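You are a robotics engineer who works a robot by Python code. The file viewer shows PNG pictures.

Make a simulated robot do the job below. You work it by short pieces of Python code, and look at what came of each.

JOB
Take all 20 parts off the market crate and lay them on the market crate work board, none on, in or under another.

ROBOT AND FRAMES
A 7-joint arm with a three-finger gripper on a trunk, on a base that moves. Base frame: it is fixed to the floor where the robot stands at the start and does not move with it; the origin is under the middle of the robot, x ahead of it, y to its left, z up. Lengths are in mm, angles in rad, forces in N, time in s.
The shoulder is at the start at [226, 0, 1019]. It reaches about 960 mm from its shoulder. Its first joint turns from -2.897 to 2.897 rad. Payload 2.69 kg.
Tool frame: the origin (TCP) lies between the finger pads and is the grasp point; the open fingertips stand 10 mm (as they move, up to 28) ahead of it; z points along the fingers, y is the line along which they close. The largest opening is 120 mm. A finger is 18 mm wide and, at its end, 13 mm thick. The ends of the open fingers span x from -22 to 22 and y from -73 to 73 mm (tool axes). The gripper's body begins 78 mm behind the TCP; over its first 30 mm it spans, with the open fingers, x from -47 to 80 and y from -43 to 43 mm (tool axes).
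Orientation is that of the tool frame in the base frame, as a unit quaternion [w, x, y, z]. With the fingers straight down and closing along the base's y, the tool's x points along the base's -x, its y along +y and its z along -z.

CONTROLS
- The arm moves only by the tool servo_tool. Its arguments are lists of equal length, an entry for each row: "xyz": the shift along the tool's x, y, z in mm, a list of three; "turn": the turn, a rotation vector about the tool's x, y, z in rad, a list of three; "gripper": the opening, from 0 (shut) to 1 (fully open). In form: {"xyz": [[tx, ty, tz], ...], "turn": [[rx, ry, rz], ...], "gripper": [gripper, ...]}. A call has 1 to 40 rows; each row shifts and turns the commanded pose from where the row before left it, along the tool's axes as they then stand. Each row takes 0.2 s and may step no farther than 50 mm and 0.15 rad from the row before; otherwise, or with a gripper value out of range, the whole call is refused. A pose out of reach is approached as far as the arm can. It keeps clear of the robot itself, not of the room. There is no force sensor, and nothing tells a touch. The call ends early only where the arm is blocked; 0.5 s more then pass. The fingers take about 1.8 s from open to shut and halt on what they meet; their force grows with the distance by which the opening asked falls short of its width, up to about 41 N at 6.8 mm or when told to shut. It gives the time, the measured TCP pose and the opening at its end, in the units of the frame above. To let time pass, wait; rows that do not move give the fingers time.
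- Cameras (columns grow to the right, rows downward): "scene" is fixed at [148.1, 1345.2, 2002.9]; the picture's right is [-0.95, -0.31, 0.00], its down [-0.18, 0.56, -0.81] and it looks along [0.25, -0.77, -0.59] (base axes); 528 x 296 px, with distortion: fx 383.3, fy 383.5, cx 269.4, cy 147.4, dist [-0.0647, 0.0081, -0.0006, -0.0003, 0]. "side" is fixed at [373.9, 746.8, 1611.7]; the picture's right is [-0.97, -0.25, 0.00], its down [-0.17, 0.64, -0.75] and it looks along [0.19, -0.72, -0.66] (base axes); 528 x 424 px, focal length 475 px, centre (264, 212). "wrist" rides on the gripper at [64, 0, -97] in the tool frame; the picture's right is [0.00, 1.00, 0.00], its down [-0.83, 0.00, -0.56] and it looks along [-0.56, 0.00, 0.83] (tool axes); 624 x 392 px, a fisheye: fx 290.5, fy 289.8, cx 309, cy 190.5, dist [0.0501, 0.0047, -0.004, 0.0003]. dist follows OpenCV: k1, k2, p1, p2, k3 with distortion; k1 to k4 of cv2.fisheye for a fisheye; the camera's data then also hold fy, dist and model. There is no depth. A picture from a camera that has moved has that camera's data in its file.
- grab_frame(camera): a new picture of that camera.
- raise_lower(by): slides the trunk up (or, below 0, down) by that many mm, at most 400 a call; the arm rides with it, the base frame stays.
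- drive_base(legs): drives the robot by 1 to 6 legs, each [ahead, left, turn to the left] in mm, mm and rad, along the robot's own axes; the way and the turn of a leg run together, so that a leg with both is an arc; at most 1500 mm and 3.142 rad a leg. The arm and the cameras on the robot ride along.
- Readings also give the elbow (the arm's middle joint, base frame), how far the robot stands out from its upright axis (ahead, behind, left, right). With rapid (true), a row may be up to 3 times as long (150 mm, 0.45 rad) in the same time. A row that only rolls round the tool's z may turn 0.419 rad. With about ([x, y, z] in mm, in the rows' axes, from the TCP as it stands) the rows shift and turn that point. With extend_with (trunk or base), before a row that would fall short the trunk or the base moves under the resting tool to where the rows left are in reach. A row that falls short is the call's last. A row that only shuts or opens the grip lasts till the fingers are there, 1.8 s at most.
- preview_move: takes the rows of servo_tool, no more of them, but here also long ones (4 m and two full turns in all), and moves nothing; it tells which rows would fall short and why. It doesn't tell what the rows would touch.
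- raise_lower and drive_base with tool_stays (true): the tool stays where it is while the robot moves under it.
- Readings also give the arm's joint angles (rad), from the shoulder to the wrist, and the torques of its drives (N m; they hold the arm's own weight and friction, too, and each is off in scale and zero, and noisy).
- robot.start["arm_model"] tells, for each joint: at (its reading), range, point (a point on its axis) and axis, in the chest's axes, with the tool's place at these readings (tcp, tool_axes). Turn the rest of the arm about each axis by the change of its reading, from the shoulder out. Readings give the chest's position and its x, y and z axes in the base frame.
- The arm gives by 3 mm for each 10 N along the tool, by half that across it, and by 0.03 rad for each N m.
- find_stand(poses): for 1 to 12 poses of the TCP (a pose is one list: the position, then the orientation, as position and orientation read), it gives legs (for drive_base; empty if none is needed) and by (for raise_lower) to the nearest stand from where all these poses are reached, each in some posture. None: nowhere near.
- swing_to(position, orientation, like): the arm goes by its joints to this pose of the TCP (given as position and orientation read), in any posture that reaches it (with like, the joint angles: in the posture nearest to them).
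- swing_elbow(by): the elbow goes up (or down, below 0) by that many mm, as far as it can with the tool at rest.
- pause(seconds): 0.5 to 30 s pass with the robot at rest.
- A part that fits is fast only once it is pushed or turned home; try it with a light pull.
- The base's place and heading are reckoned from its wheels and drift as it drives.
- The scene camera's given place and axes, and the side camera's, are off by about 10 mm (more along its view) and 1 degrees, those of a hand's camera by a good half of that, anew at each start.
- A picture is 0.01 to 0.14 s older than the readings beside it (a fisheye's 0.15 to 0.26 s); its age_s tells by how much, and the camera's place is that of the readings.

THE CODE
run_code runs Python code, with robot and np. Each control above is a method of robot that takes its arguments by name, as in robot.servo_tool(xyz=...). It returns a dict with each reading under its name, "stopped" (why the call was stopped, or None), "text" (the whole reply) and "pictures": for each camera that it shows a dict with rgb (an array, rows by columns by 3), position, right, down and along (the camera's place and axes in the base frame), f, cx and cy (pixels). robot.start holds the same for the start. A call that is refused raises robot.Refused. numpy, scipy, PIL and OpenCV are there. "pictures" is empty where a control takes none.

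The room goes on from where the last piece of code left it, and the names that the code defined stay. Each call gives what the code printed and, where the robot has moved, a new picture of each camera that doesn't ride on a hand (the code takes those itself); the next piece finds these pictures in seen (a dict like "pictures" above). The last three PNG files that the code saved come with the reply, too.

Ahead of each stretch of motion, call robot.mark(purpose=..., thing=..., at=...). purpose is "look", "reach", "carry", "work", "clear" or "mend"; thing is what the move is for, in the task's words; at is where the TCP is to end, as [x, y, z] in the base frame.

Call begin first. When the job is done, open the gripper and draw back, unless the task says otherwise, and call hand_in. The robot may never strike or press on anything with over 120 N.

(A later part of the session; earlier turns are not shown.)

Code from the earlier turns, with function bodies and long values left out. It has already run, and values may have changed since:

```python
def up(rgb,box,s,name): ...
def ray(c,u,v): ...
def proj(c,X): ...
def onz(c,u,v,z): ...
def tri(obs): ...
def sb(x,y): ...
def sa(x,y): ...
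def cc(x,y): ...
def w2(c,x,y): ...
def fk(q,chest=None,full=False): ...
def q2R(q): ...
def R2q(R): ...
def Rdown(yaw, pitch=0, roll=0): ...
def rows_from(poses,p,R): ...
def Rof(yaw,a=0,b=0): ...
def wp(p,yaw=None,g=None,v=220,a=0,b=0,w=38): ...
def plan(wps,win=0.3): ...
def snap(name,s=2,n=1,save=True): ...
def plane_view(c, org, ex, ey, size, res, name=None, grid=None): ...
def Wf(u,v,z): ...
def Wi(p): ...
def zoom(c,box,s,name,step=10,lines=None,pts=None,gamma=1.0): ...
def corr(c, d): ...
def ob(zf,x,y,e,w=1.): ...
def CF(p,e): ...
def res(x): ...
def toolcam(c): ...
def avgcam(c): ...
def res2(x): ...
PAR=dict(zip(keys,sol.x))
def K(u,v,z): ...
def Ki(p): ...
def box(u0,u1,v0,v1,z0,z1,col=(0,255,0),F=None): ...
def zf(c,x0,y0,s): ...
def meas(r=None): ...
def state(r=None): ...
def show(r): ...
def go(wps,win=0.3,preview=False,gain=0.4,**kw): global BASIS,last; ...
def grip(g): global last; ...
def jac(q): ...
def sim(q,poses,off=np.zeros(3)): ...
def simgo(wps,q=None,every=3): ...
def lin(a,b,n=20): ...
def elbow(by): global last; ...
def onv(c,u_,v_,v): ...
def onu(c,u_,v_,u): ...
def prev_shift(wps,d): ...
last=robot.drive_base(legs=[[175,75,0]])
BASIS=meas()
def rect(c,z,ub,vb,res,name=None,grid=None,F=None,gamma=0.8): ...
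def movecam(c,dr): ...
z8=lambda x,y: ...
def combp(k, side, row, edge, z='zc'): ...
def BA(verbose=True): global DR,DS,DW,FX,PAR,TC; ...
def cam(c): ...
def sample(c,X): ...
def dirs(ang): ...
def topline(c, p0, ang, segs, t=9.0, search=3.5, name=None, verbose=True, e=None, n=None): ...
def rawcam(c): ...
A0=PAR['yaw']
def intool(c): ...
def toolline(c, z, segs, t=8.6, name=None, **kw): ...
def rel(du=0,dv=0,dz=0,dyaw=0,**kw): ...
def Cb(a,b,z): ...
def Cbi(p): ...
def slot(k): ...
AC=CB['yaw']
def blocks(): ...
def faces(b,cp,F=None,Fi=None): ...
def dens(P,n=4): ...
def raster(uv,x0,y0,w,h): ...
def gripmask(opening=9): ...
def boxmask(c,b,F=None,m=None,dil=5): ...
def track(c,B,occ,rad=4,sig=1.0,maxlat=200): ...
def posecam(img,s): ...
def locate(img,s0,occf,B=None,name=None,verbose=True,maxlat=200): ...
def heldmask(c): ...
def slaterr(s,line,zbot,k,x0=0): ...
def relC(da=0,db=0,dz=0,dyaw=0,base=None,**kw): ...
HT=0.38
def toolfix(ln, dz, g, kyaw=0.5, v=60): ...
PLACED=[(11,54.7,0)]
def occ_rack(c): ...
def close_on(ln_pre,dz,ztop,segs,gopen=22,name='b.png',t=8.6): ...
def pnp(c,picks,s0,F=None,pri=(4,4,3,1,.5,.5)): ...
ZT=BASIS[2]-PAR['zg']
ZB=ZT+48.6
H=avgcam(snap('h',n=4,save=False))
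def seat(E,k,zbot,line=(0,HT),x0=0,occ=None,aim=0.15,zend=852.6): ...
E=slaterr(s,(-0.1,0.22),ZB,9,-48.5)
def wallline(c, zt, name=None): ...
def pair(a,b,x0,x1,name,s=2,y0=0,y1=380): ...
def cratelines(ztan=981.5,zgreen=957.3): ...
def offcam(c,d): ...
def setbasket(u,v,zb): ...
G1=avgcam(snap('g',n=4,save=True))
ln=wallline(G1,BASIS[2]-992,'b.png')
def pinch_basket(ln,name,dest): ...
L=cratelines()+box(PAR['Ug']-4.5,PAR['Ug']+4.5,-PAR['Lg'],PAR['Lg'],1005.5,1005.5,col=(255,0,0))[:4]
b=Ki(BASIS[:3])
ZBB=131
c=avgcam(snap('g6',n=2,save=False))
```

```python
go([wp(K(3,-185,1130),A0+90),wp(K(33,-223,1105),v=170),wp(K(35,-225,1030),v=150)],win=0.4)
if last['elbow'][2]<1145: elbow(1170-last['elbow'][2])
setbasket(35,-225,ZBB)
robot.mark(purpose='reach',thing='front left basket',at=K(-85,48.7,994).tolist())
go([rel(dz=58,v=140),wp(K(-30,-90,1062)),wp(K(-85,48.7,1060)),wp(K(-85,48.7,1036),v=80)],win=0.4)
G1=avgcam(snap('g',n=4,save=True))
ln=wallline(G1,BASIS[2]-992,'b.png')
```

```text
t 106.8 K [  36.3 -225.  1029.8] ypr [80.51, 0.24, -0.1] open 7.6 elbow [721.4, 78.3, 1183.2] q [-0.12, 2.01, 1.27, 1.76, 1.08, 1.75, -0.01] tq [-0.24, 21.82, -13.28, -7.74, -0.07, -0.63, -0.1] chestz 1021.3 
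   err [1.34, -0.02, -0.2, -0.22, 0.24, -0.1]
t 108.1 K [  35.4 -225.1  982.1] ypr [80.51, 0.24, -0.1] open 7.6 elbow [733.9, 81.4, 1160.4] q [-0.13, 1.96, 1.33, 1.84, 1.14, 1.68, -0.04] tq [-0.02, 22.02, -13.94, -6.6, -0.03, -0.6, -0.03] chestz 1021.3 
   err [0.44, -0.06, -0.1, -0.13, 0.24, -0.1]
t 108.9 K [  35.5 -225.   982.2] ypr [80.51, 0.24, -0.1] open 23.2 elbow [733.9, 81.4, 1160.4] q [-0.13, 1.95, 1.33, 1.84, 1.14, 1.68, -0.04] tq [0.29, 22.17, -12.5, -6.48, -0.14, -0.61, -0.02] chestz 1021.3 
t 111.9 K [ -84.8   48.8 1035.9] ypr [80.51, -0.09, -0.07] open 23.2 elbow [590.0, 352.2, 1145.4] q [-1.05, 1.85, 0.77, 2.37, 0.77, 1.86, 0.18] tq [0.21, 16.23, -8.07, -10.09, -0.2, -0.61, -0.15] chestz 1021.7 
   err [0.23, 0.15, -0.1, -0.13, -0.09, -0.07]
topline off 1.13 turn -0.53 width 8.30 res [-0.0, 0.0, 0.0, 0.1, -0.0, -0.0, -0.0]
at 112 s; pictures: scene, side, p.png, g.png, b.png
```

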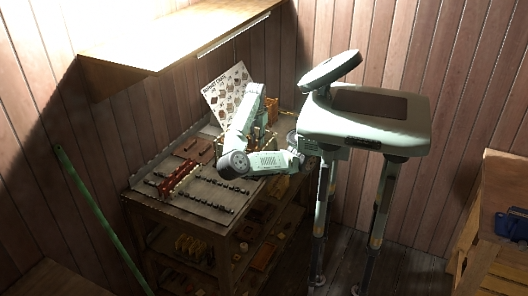

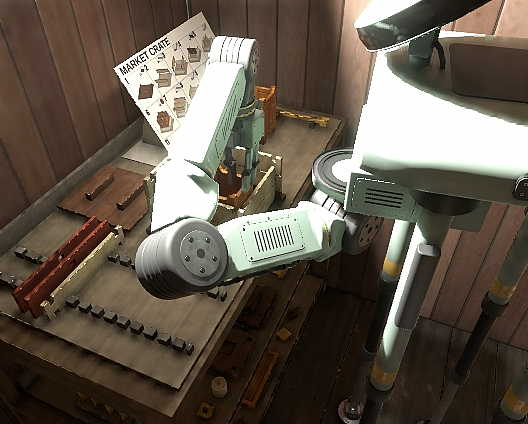

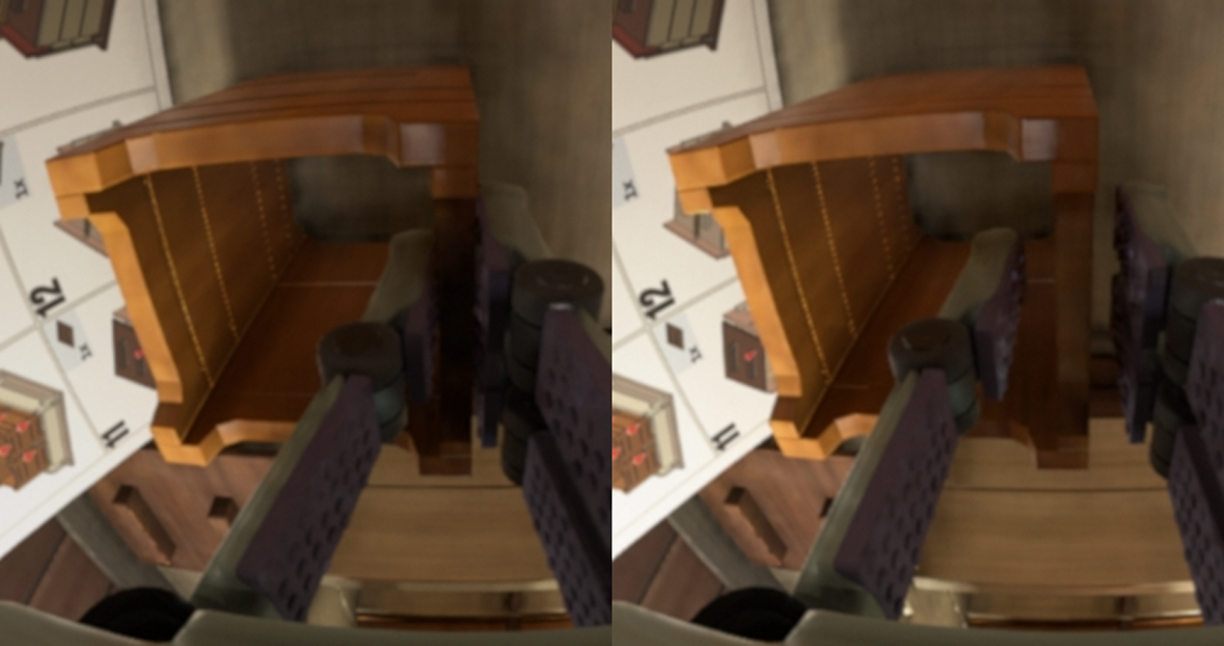

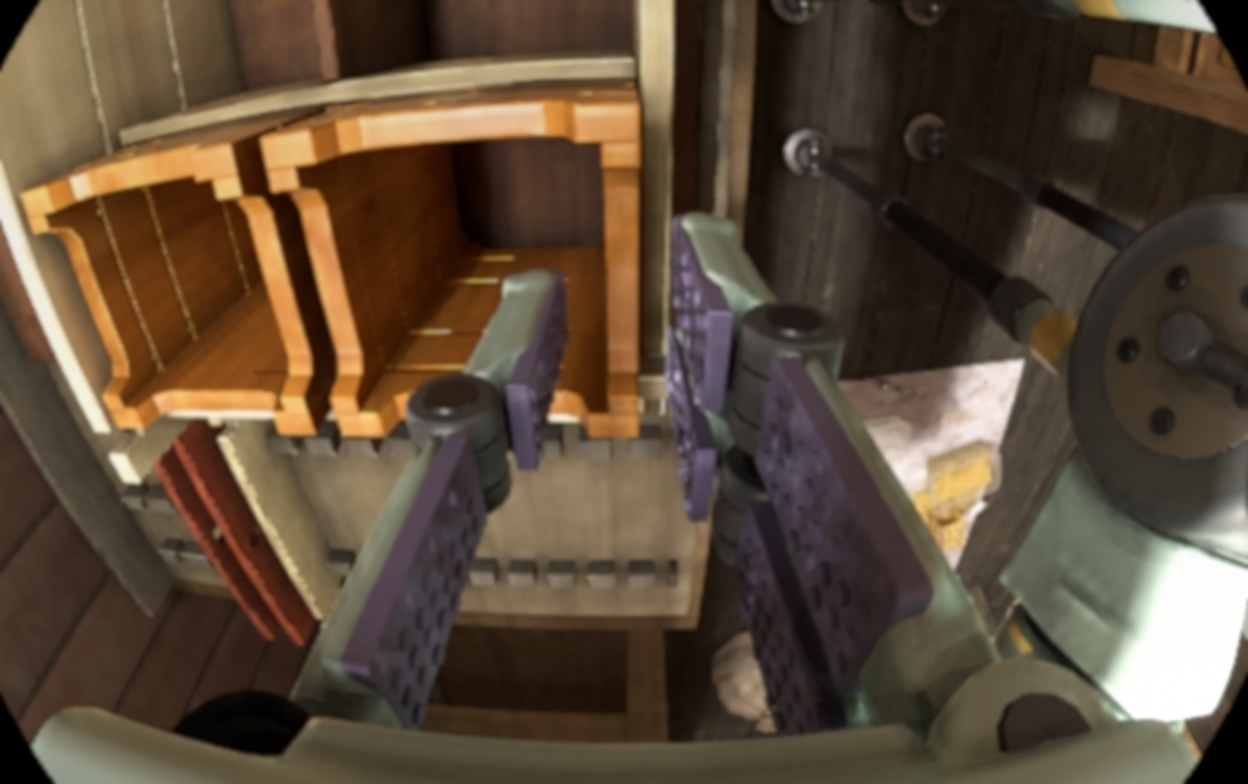

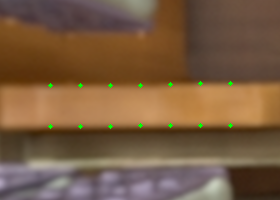

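```python
a,b=pinch_basket(ln,'front left basket',K(-95,-360,980))
L=cratelines()+box(PAR['Ug']-4.5,PAR['Ug']+4.5,-PAR['Lg'],PAR['Lg'],1005.5,1005.5,col=(255,0,0))[:4]+box(-92,92,-3,3,953,953,col=(0,200,255))[:4]+box(-3,3,-92,92,953,953,col=(0,200,255))[:4]
zoom(offcam(b,(-3,0,0)),(0,0,624,380),2,'a.png',lines=L)
```

```text
t 113.2 K [-86.4  48.7 994.3] ypr [80.51, -0.24, 0.1] open 21.4 elbow [581.0, 362.7, 1135.6] q [-1.09, 1.83, 0.85, 2.46, 0.83, 1.78, 0.18] tq [0.41, 14.56, -7.94, -10.05, -0.13, -0.62, -0.03] chestz 1019.8 
   err [-0.33, -0.07, 0.3, -0.08, -0.24, 0.1]
topline off -0.11 turn -0.37 width 8.10 res [-0.1, -0.0, 0.0, 0.1, 0.1, -0.0, -0.1]
t 114.2 K [-86.4  48.7 994.3] ypr [80.51, -0.24, 0.1] open 8.0 elbow [582.1, 361.1, 1133.9] q [-1.09, 1.83, 0.85, 2.46, 0.83, 1.78, 0.18] tq [0.67, 14.53, -7.8, -10.1, -0.14, -0.6, 0.01] chestz 1019.8 
t 115.7 K [ -85.9   48.9 1030.1] ypr [80.51, -0.31, 0.19] open 8.0 elbow [579.9, 356.5, 1153.4] q [-1.08, 1.87, 0.78, 2.38, 0.76, 1.83, 0.19] tq [0.78, 15.41, -8.12, -11.13, -0.08, -0.51, -0.08] chestz 1019.8 
   err [0.28, 0.13, 0.98, -0.05, -0.31, 0.19]
at 116 s; pictures: scene, side, a.png
```

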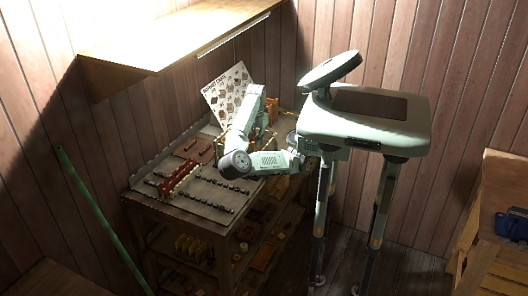

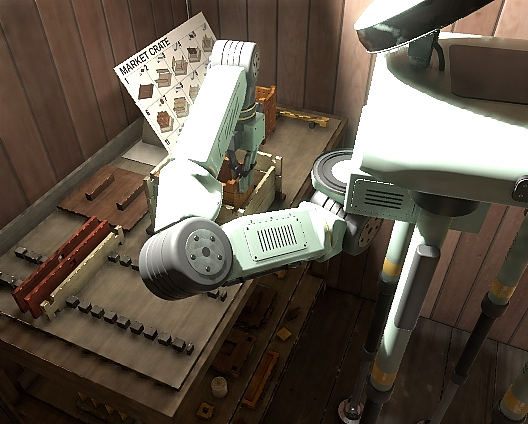

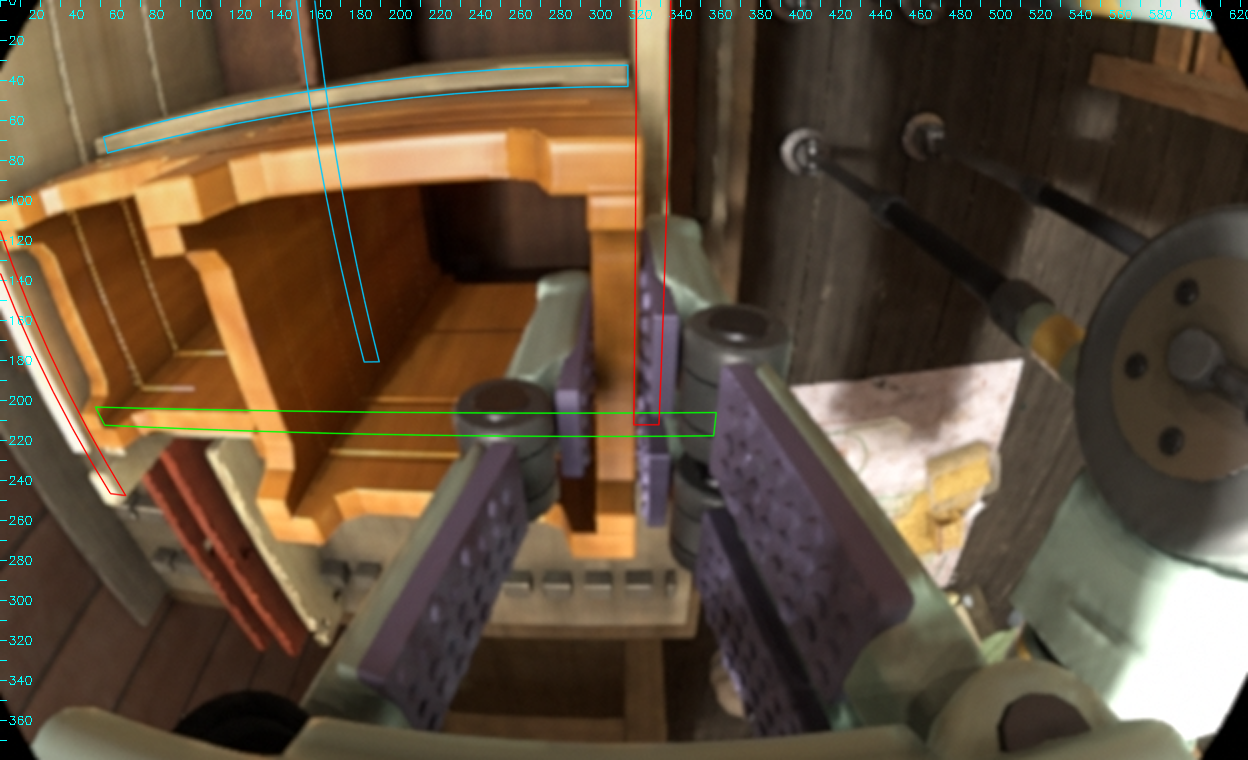

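```python
b=Ki(BASIS[:3]); ZBB=129.3
go([wp(K(b[0],b[1],1102),v=70),wp(K(b[0]-3,b[1]-15,1126),v=100),wp(K(-92,-60,1130),A0+90),wp(K(-95,-190,1128)),wp(K(-95,-345,1080)),wp(K(-95,-360,1030),v=150)],win=0.3)
if last['elbow'][2]<1145: elbow(1170-last['elbow'][2])
setbasket(-95,-360,ZBB)
robot.mark(purpose='reach',thing='back left basket',at=K(11,48.7,994).tolist())
go([rel(dz=58,v=140),wp(K(-50,-150,1062)),wp(K(11,48.7,1060)),wp(K(11,48.7,1036),v=80)],win=0.4)
G1=avgcam(snap('g',n=4,save=True))
ln=wallline(G1,BASIS[2]-992,'b.png')
```

```text
t 119.9 K [ -94.4 -361.5 1030.8] ypr [80.92, 0.09, 0.07] open 8.0 elbow [689.7, -71.3, 1174.2] q [0.35, 1.99, 1.3, 1.66, 1.12, 1.78, -0.38] tq [0.55, 23.16, -12.99, -7.35, -0.01, -0.62, 0.05] chestz 1021.1 
   err [0.62, -1.46, 0.8, 0.19, 0.09, 0.07]
t 121.1 K [ -94.6 -358.5  980.8] ypr [80.92, 0.09, 0.07] open 8.0 elbow [704.1, -68.1, 1155.6] q [0.33, 1.93, 1.36, 1.74, 1.18, 1.7, -0.41] tq [0.88, 24.21, -13.86, -6.97, -0.03, -0.61, -0.06] chestz 1021.1 
   err [0.44, 1.55, 0.3, 0.11, 0.09, 0.07]
t 121.9 K [ -94.5 -358.6  980.8] ypr [80.92, 0.09, 0.07] open 23.7 elbow [704.1, -68.1, 1155.6] q [0.33, 1.93, 1.36, 1.74, 1.17, 1.7, -0.41] tq [0.56, 23.59, -12.91, -6.14, -0.1, -0.68, -0.05] chestz 1021.1 
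t 125.5 K [  10.3   49.  1036.7] ypr [80.92, 0.09, 0.07] open 23.7 elbow [619.8, 330.7, 1152.2] q [-0.95, 1.89, 0.97, 2.14, 0.96, 1.86, 0.35] tq [0.68, 17.67, -10.71, -7.78, -0.11, -0.61, -0.06] chestz 1019.9 
   err [-0.75, 0.26, 0.7, 0.11, 0.09, 0.07]
topline off -0.07 turn 0.25 width 8.20 res [0.0, -0.0, -0.0, -0.0, -0.0, 0.1, -0.0]
at 126 s; pictures: scene, side, p.png, g.png, b.png
```

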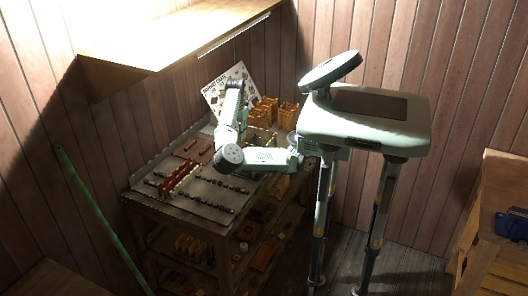

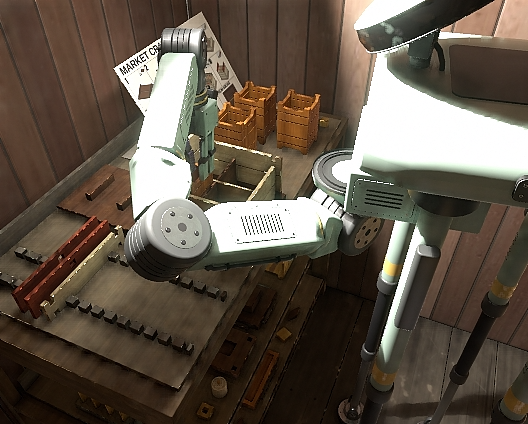

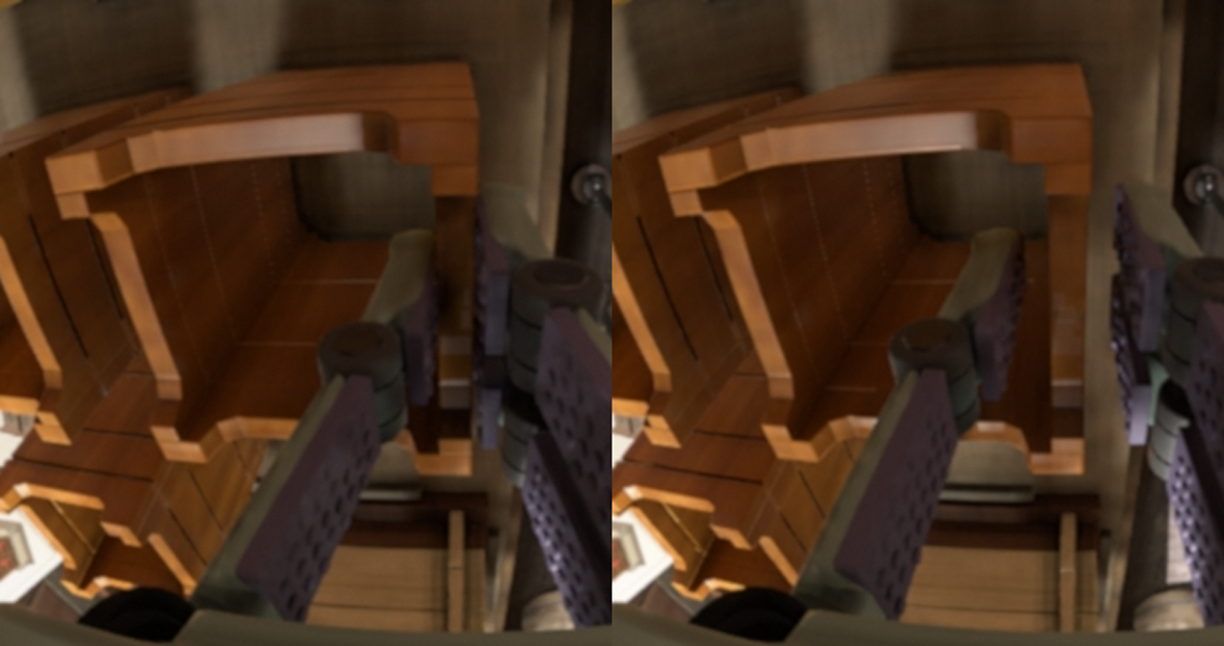

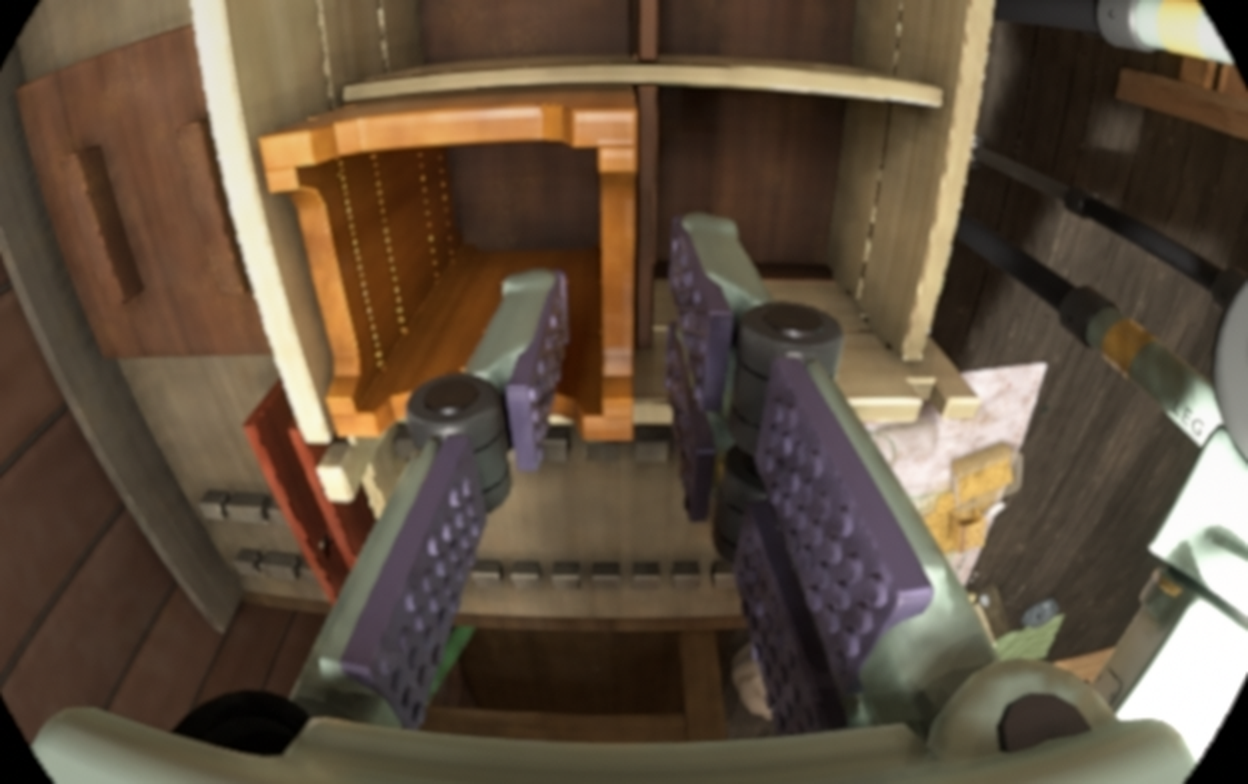

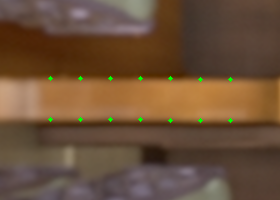

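```python
a,b=pinch_basket(ln,'back left basket',K(-95,-225,980))
zoom(offcam(b,(-2,0,0)),(0,0,624,380),2,'a.png',lines=L)
```

```text
t 127.0 K [ 11.1  50.5 993.8] ypr [80.92, -0.07, 0.09] open 21.7 elbow [607.2, 340.2, 1150.1] q [-1.0, 1.89, 1.07, 2.22, 1.01, 1.75, 0.37] tq [0.4, 16.56, -10.79, -8.73, -0.15, -0.53, -0.05] chestz 1019.7 
   err [0.35, 1.72, -0.2, 0.07, -0.07, 0.09]
topline off -0.41 turn 0.37 width 8.20 res [-0.1, 0.0, 0.1, 0.0, -0.0, -0.0, -0.0]
t 127.9 K [ 10.9  50.5 993.8] ypr [80.92, 0.01, 0.16] open 7.8 elbow [607.2, 340.2, 1150.1] q [-1.0, 1.89, 1.07, 2.22, 1.01, 1.75, 0.37] tq [1.03, 17.0, -10.7, -8.26, -0.04, -0.62, -0.08] chestz 1019.7 
t 129.6 K [  11.2   49.9 1030.2] ypr [80.92, -0.17, -0.15] open 7.8 elbow [606.2, 332.6, 1164.1] q [-0.99, 1.93, 1.0, 2.16, 0.95, 1.8, 0.38] tq [0.73, 17.33, -11.04, -9.48, -0.17, -0.65, -0.1] chestz 1019.7 
   err [0.3, 0.44, 1.28, 0.04, -0.17, -0.15]
at 130 s; pictures: scene, side, a.png
```

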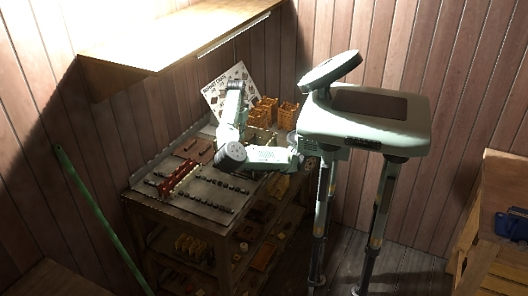

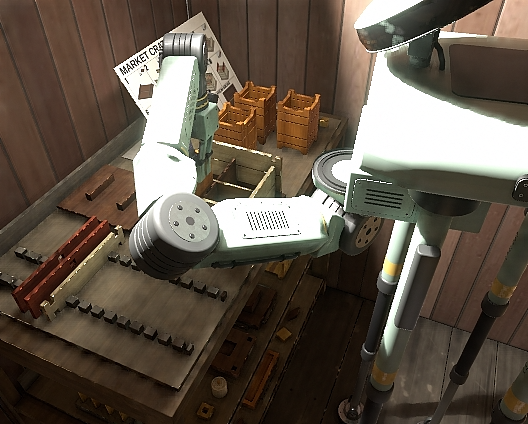

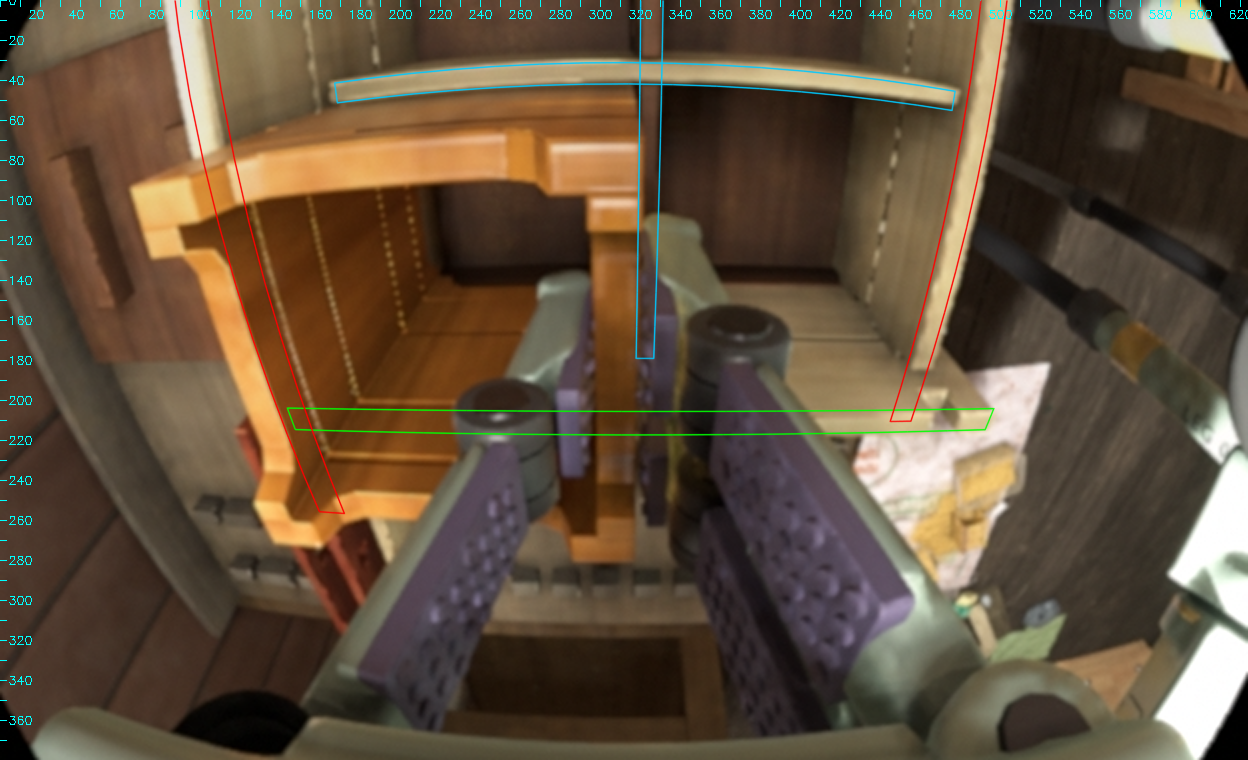

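```python
b=Ki(BASIS[:3])
go([wp(K(b[0],b[1],1102),v=70),wp(K(b[0]-20,b[1]-18,1122),v=110),wp(K(-80,-60,1130),A0+90),wp(K(-95,-175,1128)),wp(K(-95,-223,1100),v=170),wp(K(-95,-225,1030),v=150)],win=0.3)
if last['elbow'][2]<1140: elbow(1165-last['elbow'][2])
setbasket(-95,-225,ZBB)
robot.mark(purpose='reach',thing='back top slat',at=K(100,0,1013.5).tolist())
go([rel(dz=58,v=140),wp(K(-10,-110,1066)),wp(K(100,0,1066)),wp(K(100,0,1046),v=80)],win=0.4)
G1=avgcam(snap('g',n=4,save=True))
CS=[-85,-75,-65,-55,-45,-35,-25,-10,0,10,25,35,45,55]
ln=toolline(G1,BASIS[2]-1005.5,CS,t=9.1,name='b.png')
```

```text
t 133.6 K [ -93.1 -225.8 1029.4] ypr [81.08, -0.09, -0.07] open 7.8 elbow [722.7, 59.7, 1177.8] q [-0.06, 1.99, 1.11, 2.04, 0.98, 1.75, -0.4] tq [0.77, 18.02, -11.68, -9.11, -0.15, -0.54, 0.0] chestz 1020.0 
   err [1.88, -0.79, -0.6, 0.35, -0.09, -0.07]
t 134.9 K [ -94.9 -225.4  979.8] ypr [80.92, -0.17, -0.15] open 7.8 elbow [732.6, 60.3, 1162.8] q [-0.07, 1.94, 1.2, 2.12, 1.06, 1.68, -0.43] tq [-0.2, 18.31, -12.37, -7.89, 0.01, -0.55, -0.09] chestz 1020.0 
   err [0.09, -0.37, -0.7, 0.05, -0.17, -0.15]
t 135.7 K [ -94.9 -225.4  979.9] ypr [80.34, -0.25, -0.06] open 23.5 elbow [733.7, 63.0, 1164.0] q [-0.07, 1.94, 1.2, 2.12, 1.06, 1.68, -0.42] tq [0.58, 18.73, -11.12, -7.65, -0.13, -0.6, -0.05] chestz 1020.0 
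t 138.8 K [ 100.8   -0.3 1046.4] ypr [80.34, -0.25, -0.06] open 23.5 elbow [674.6, 256.9, 1162.1] q [-0.69, 1.93, 1.13, 1.85, 1.09, 1.87, 0.42] tq [0.68, 20.68, -11.56, -6.79, -0.1, -0.58, -0.12] chestz 1020.0 
   err [0.77, -0.3, 0.4, -0.52, -0.25, -0.06]
topline off -1.33 turn -0.89 width 8.10 res [0.5, 0.4, -0.0, -0.1, -0.1, 0.0, 0.1, 0.1, -0.1, -0.2, -0.2, 0.0, 0.6, 0.4]
at 139 s; pictures: scene, side, p.png, g.png, b.png
```

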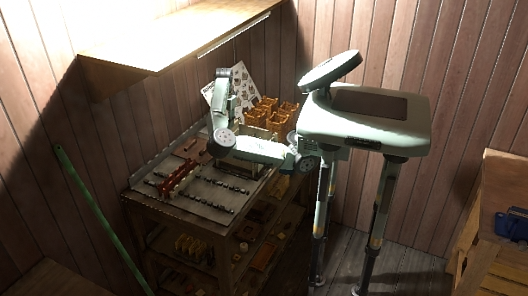

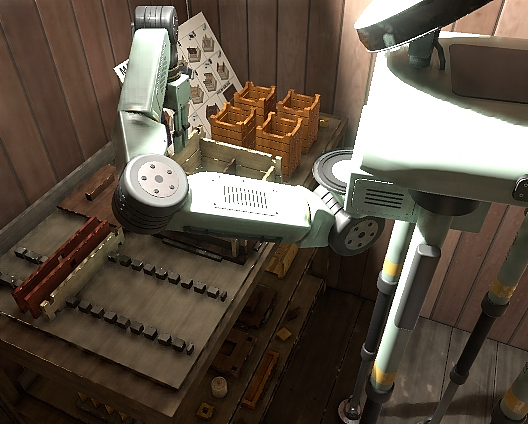

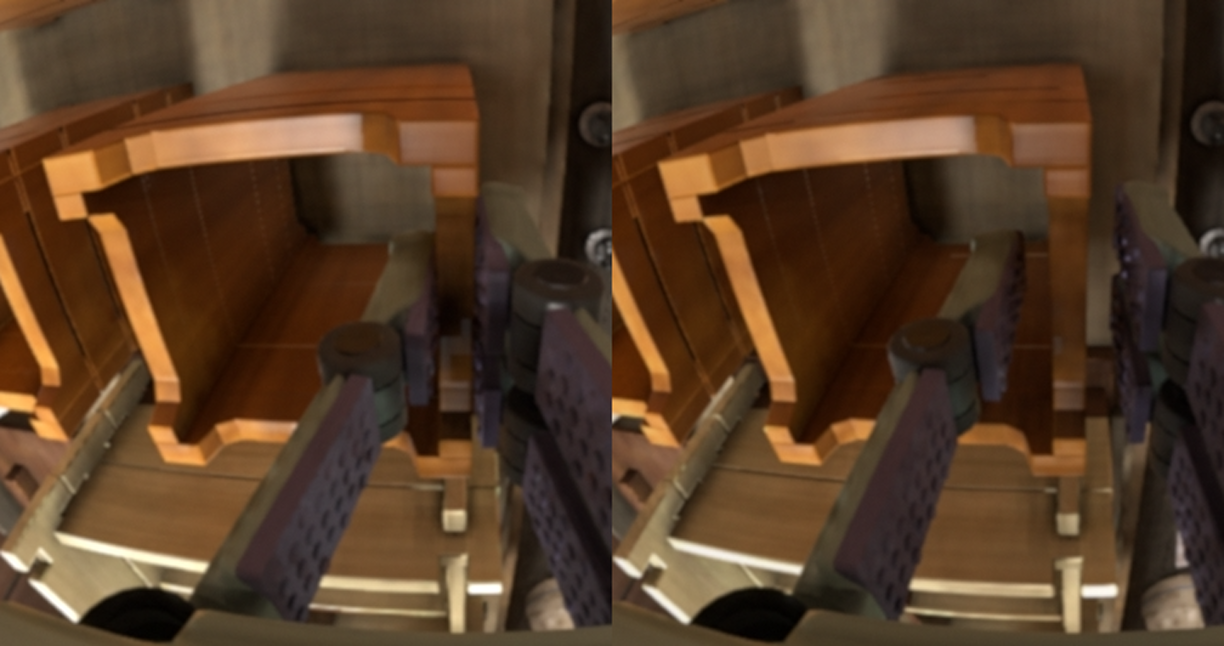

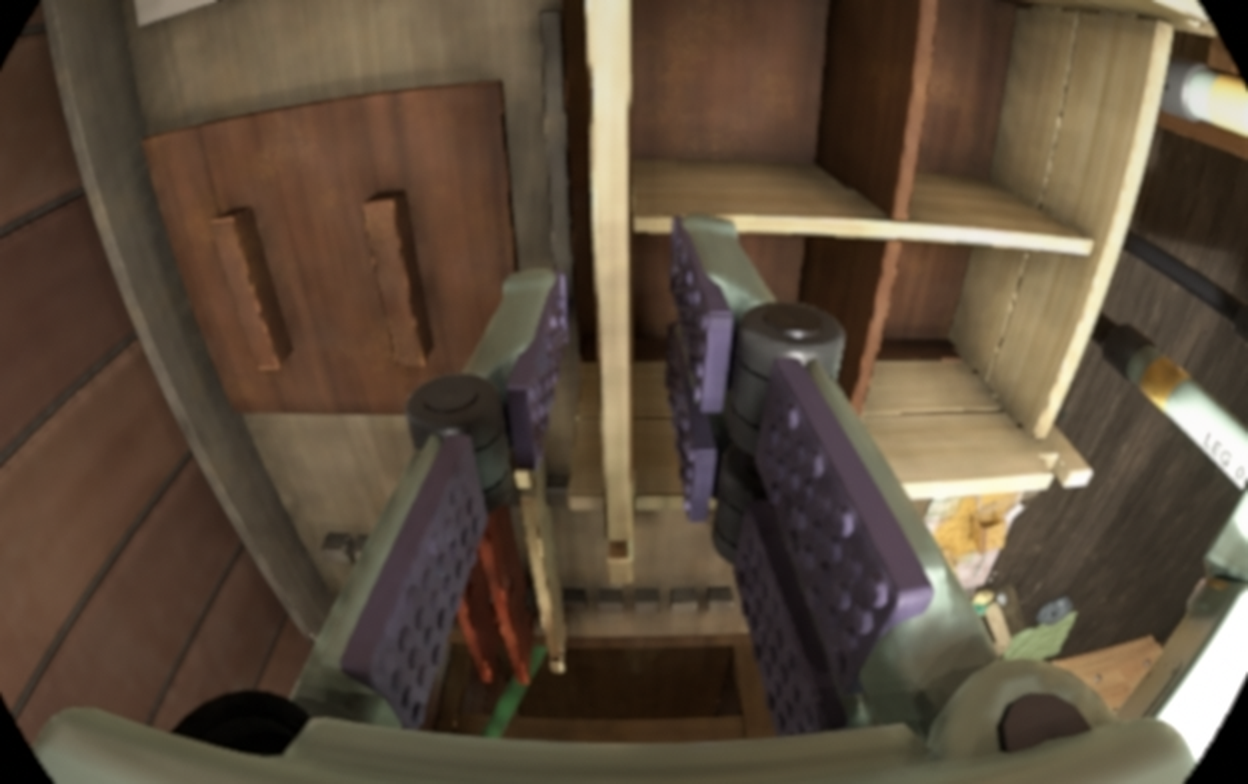

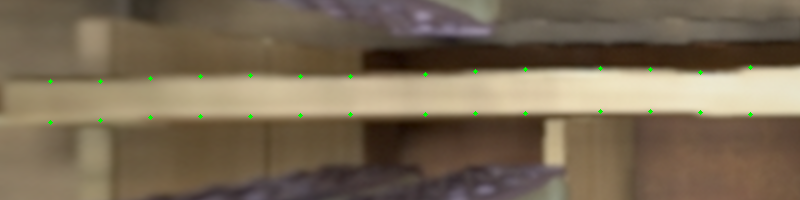

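```python
def walls(level):
    pass
ZTOP=dict(g9=1005.5,t8=981.4,g7=957.2,t3=933.0,g2=908.8)
LEFT={('g9',1),('t8',1),('t8',-1),('g7',1),('g7',-1),('t3',1),('t3',-1),('g2',1),('g2',-1)}
def toplines():
    L=[]; p=PAR
    for kind in 'gt':
        for sg in (-1,1):
            zs=[ZTOP[n] for n,s_ in LEFT if n[0]==kind and s_==sg]
            if not zs: continue
            z=max(zs)
            L+=(box(sg*p['Ug']-4.5,sg*p['Ug']+4.5,-p['Lg'],p['Lg'],z,z,col=(255,0,0)) if kind=='g' else box(-p['L'],p['L'],sg*p['Vr']-4.5,sg*p['Vr']+4.5,z,z))[:4]
    return L
def pick(ln,key,name,k,depth=20):
    global ZT,ZB
    zt=ZTOP[key[0]]
    go([toolfix(ln,zt+28-depth-BASIS[2],21,kyaw=0.6)],win=0.2)
    c=avgcam(snap('g2',n=3,save=False)); l2=toolline(c,BASIS[2]-zt,CS,t=9.1,name='b.png')
    assert abs(l2[0])<3 and abs(l2[1])<2.5
    if abs(l2[0])>0.9 or abs(l2[1]-HT)>0.9: go([toolfix((l2[0]*1.2,l2[1]),0,14,kyaw=0.6)],win=0.1,gain=0)
    grip(0); assert 7<last['opening']<11
    ZT=BASIS[2]-zt; ZB=ZT+48.6; LEFT.discard(key)
    robot.mark(purpose='carry',thing=name,at=Cb(slot(k),0,852.5+ZB).tolist())
    go([rel(dz=28,v=35)],gain=0.1,win=0.2)
    c=avgcam(snap('g4',n=2,save=False)); toolline(c,ZT,HS2,t=9.1)
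    zoom(offcam(c,(-2,0,0)),(0,0,624,380),2,'a.png',lines=toplines())
HS2=[-85,-75,-65,-55,-45,-35,30,40,50,60]
pick(ln,('g9',1),'back top slat',8)
```

```text
t 139.9 K [ 100.8   -0.2 1014.7] ypr [81.4, 0.39, -0.27] open 21.1 elbow [676.7, 267.6, 1146.4] q [-0.7, 1.88, 1.17, 1.92, 1.13, 1.82, 0.39] tq [0.91, 20.4, -12.29, -5.93, -0.09, -0.61, -0.07] chestz 1020.0 
   err [-0.89, -0.08, 1.2, -0.02, 0.39, -0.27]
topline off -0.69 turn 0.15 width 8.50 res [0.6, 1.0, 0.0, -0.0, -0.1, -0.0, -0.4, -0.0, 0.0, 0.4, 0.4, 0.4, -0.0, -0.1]
t 140.9 K [ 100.8   -0.3 1014.6] ypr [81.4, 0.39, -0.27] open 9.3 elbow [676.7, 267.6, 1146.4] q [-0.7, 1.88, 1.17, 1.92, 1.13, 1.82, 0.39] tq [0.36, 20.78, -11.88, -6.43, -0.17, -0.56, -0.08] chestz 1020.0 
t 142.3 K [ 101.    -1.1 1042.4] ypr [81.33, -0.25, -0.06] open 9.3 elbow [675.0, 261.1, 1160.2] q [-0.69, 1.93, 1.13, 1.86, 1.09, 1.86, 0.4] tq [0.72, 21.94, -12.23, -7.55, -0.2, -0.63, -0.05] chestz 1020.0 
   err [-0.29, -0.92, 0.42, -0.08, -0.25, -0.06]
topline off 0.06 turn -0.14 width 8.55 res [-0.1, 0.2, 0.1, 0.0, -0.0, -0.0, -0.2, -0.3, 0.4, 0.1]
at 142 s; pictures: scene, side, b.png, a.png
```

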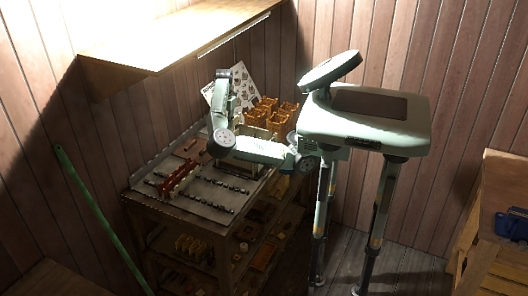

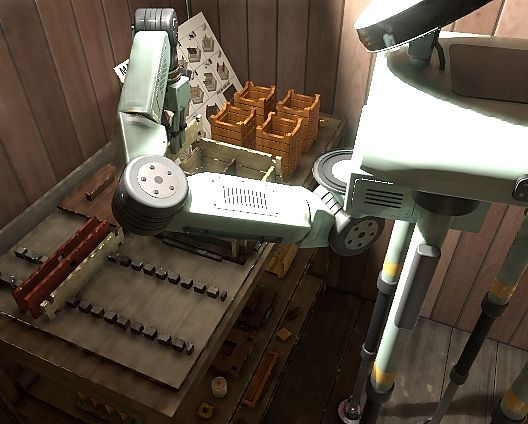

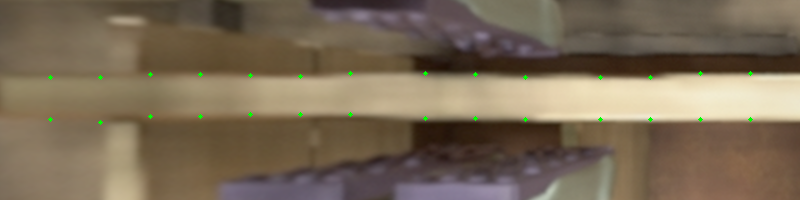

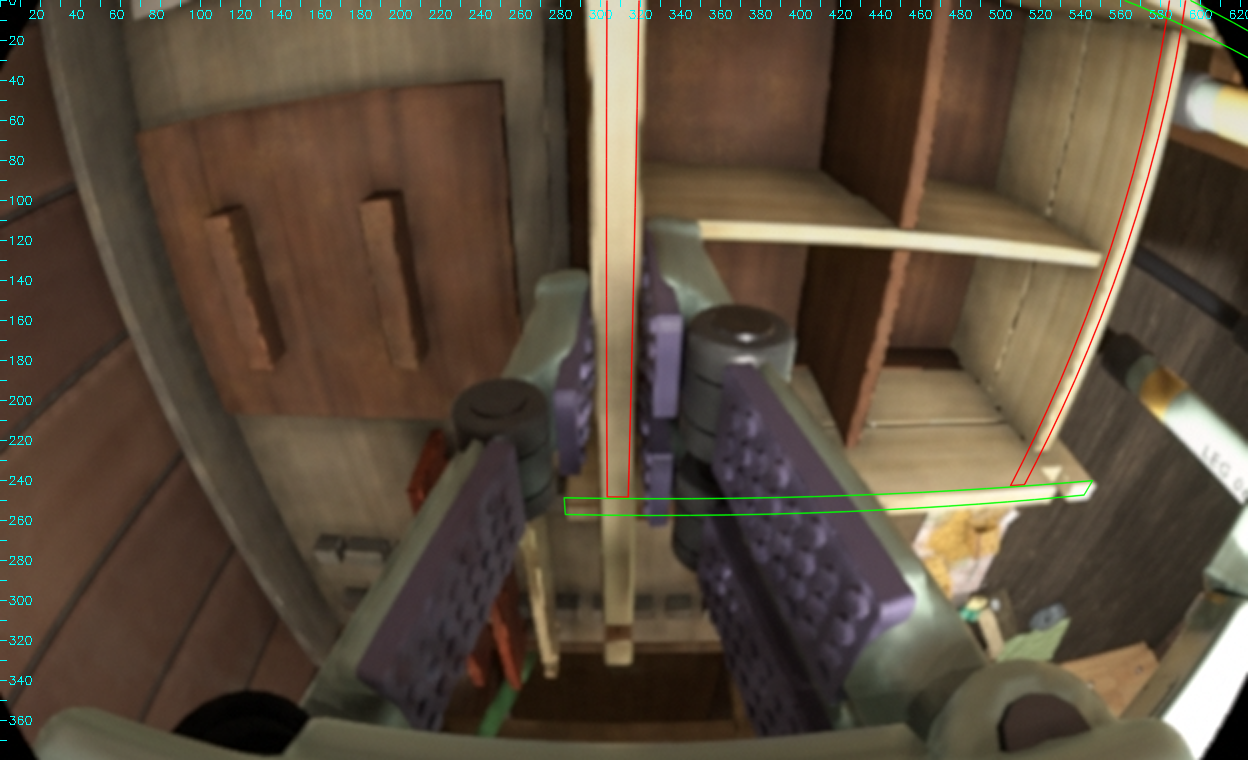

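```python
HT=0.28
def hover(k,W,x0=0):
    global H,E,SH
    zh=874+ZB
    go(W+[wp(Cb(slot(k),0,zh+45),AC+90),wp(Cb(slot(k),0,zh+18),v=140),wp(Cb(slot(k),0,zh),v=70)],win=0.4)
    H=avgcam(snap('h',n=4,save=False))
    SH,T=locate(H['rgb'],BASIS,occ_rack,name='a.png')
    toolline(H,ZT,HS2,t=9.1)
    E=slaterr(SH,(0,HT),ZB,k); print('hover',np.round(E,2).tolist())
    return len(T)
def seat_release(k,name,h=48.6):
    E2=seat(E,k,ZB)
    assert E2[:,2].mean()<858 and abs(last['position'][2]-BASIS[2])<4
    robot.mark(purpose='clear',thing=name,at=(BASIS[:3]+[0,0,40]).tolist())
    grip(18); PLACED.append((k,h,0))
n=hover(8,[rel(dz=20,v=90),wp(K(115,200,1062)),wp(Cb(slot(8),-15,1040))])
assert n>=6 and np.abs(E[:,0]).max()<3
seat_release(8,'back top slat')
```

```text
t 145.2 K [125.4 278.5 931.4] ypr [81.24, -0.07, 0.09] open 9.3 elbow [552.4, 387.4, 1114.9] q [-1.22, 1.81, 1.39, 1.8, 1.29, 1.69, 1.11] tq [0.01, 23.81, -14.22, -4.75, -0.14, -0.59, 0.01] chestz 1021.9 
   err [-0.39, -1.31, 0.32, -0.01, -0.07, 0.09]
n 11 rms [0.33, 0.21] true-minus-assumed [0.52, -2.02, 2.16, 0.24, -0.3, -0.22]
topline off 0.04 turn -0.05 width 8.70 res [0.0, -0.1, 0.1, 0.1, -0.1, -0.4, -0.1, -0.0, 0.1, 0.0]
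hover [[0.49, -67.21, 875.91], [0.59, 62.79, 876.67]]
t 146.7 K [125.2 279.6 910.5] ypr [81.24, -0.07, 0.09] open 9.3 elbow [549.1, 391.0, 1104.2] q [-1.23, 1.79, 1.42, 1.82, 1.32, 1.66, 1.1] tq [0.6, 23.74, -13.9, -4.45, -0.04, -0.6, -0.1] chestz 1021.9 
   err [-0.02, 0.3, 0.96, -0.01, -0.04, 0.05]
n 11 rms [0.23, 0.3] true-minus-assumed [0.83, -1.51, 1.29, 0.24, -0.33, 0.04]
seated [[0.04, -66.67, 853.34], [0.36, 63.33, 854.17]]
t 147.4 K [124.8 279.4 910.2] ypr [81.24, -0.07, 0.09] open 17.2 elbow [548.5, 390.4, 1103.3] q [-1.23, 1.79, 1.42, 1.82, 1.32, 1.66, 1.1] tq [0.06, 24.41, -13.28, -5.05, -0.21, -0.45, 0.09] chestz 1021.9
at 147 s; pictures: scene, side, a.png, seat.png
```

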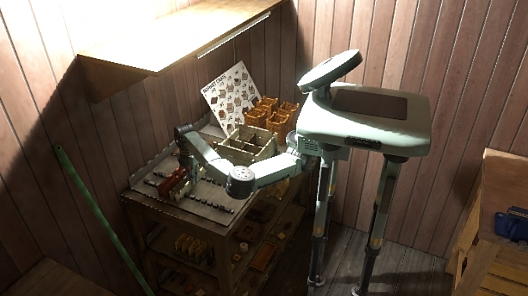

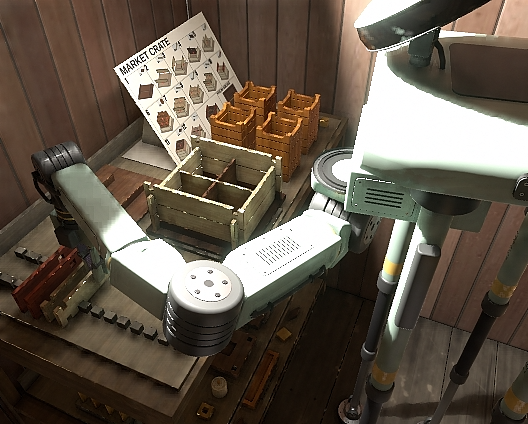

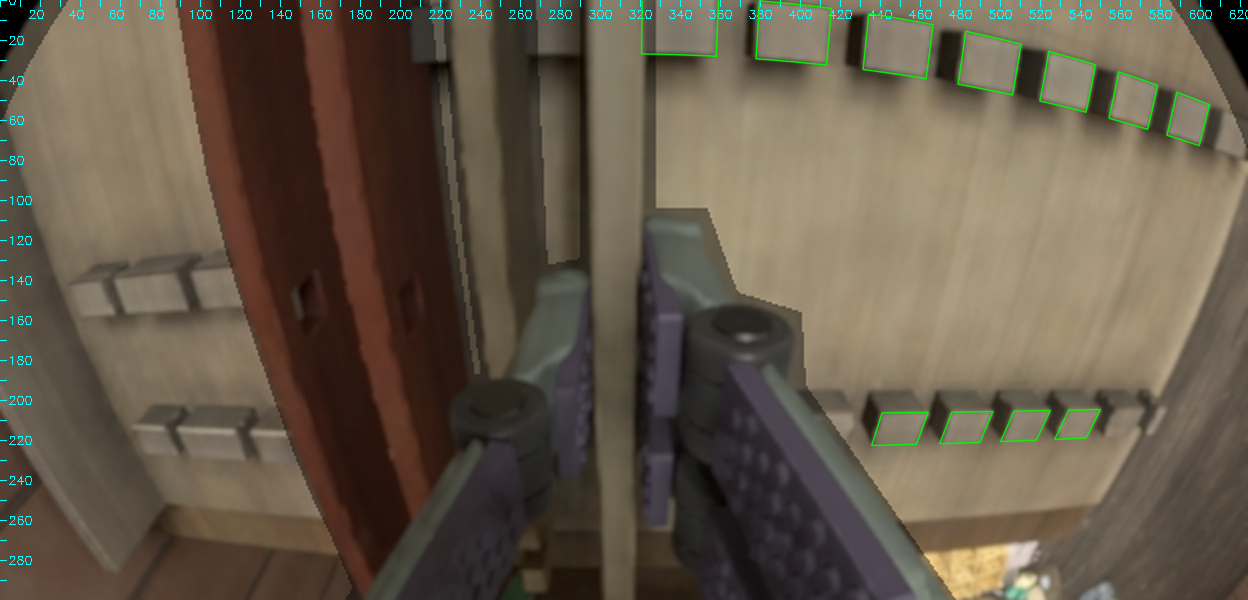

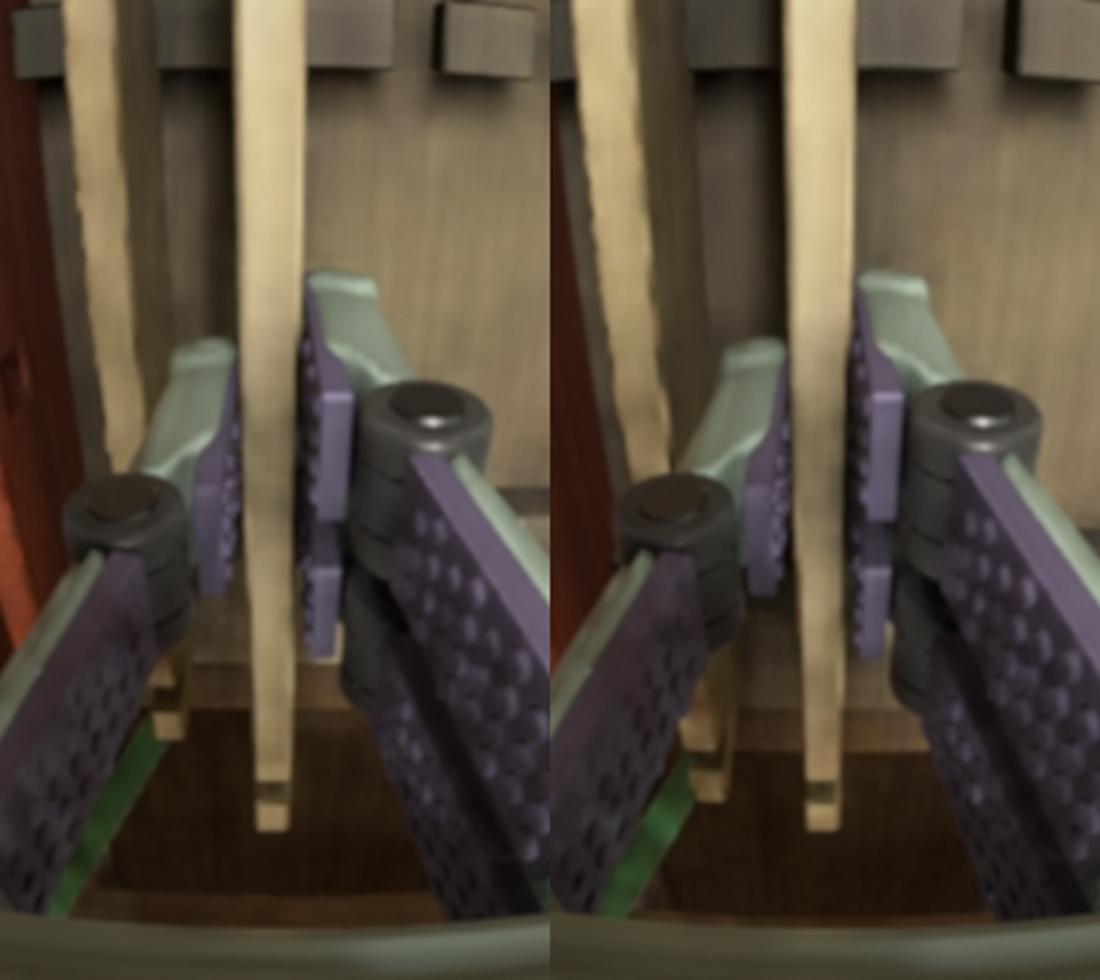

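```python
def pregrasp(key,name,W,off=(2,0)):
    global G1
    zt=ZTOP[key[0]]
    u,v,yaw=(key[1]*PAR['Ug']+off[0],0,A0+90.4) if key[0][0]=='g' else (1,key[1]*PAR['Vr']+off[1],A0+0.2)
    robot.mark(purpose='reach',thing=name,at=K(u,v,zt+8).tolist())
    go([relC(dz=42,v=130)]+W+[wp(K(u,v,zt+62),yaw,22),wp(K(u,v,zt+41),yaw,v=80)],win=0.4)
    G1=avgcam(snap('g',n=3,save=True))
    return toolline(G1,BASIS[2]-zt,CS,t=9.1,name='b.png',search=4.5)
ln=pregrasp(('t8',1),'upper left side slat',[wp(K(80,215,1030),AC+60,22)])
assert abs(ln[0])<4 and abs(ln[1])<2
pick(ln,('t8',1),'upper left side slat',7)
```

```text
t 151.1 K [   0.    98.1 1023.2] ypr [-9.06, -0.11, 0.12] open 21.6 elbow [567.5, 367.8, 1150.2] q [-1.14, 1.89, 0.98, 2.2, 0.96, 1.82, 2.07] tq [-0.4, 16.68, -9.8, -7.88, -0.14, -0.58, -0.16] chestz 1019.6 
   err [-0.99, -0.01, 0.8, 0.01, -0.11, 0.12]
topline off -0.26 turn -0.21 width 8.65 res [-0.0, -0.1, -0.0, 0.2, 0.2, 0.2, -0.0, -0.1, -0.1, 0.0, -0.0, 0.0, -0.2, 0.1]
t 152.3 K [  0.5  98.4 988.7] ypr [-8.95, -0.11, 0.12] open 21.6 elbow [567.7, 373.3, 1134.4] q [-1.15, 1.84, 1.04, 2.26, 1.02, 1.78, 2.05] tq [0.25, 17.07, -9.26, -7.6, -0.09, -0.55, -0.05] chestz 1019.7 
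   err [-0.15, 0.63, -0.7, -0.17, -0.11, 0.12]
topline off -0.13 turn 0.16 width 9.05 res [0.4, 0.0, 0.0, 0.0, -0.1, -0.4, -0.4, -0.3, -0.5, 0.2, 0.0, 0.0, 0.0, 0.0]
t 153.3 K [  0.6  98.4 988.4] ypr [-8.95, -0.11, 0.12] open 9.2 elbow [567.7, 373.3, 1134.4] q [-1.15, 1.84, 1.04, 2.26, 1.02, 1.78, 2.05] tq [0.36, 17.39, -10.26, -8.16, -0.22, -0.6, -0.05] chestz 1019.6 
t 154.7 K [   1.5   98.6 1017. ] ypr [-8.95, -0.11, 0.12] open 9.2 elbow [563.9, 365.6, 1145.6] q [-1.14, 1.88, 0.99, 2.2, 0.96, 1.81, 2.07] tq [0.79, 17.42, -10.03, -8.85, -0.14, -0.52, -0.06] chestz 1018.9 
   err [0.99, 0.55, -0.12, -0.1, -0.11, 0.12]
topline off -0.13 turn 0.19 width 9.35 res [0.3, 0.1, -0.0, -0.1, -0.4, -0.5, 0.0, -0.0, 0.0, 0.0]
at 155 s; pictures: scene, side, g.png, b.png, a.png
```

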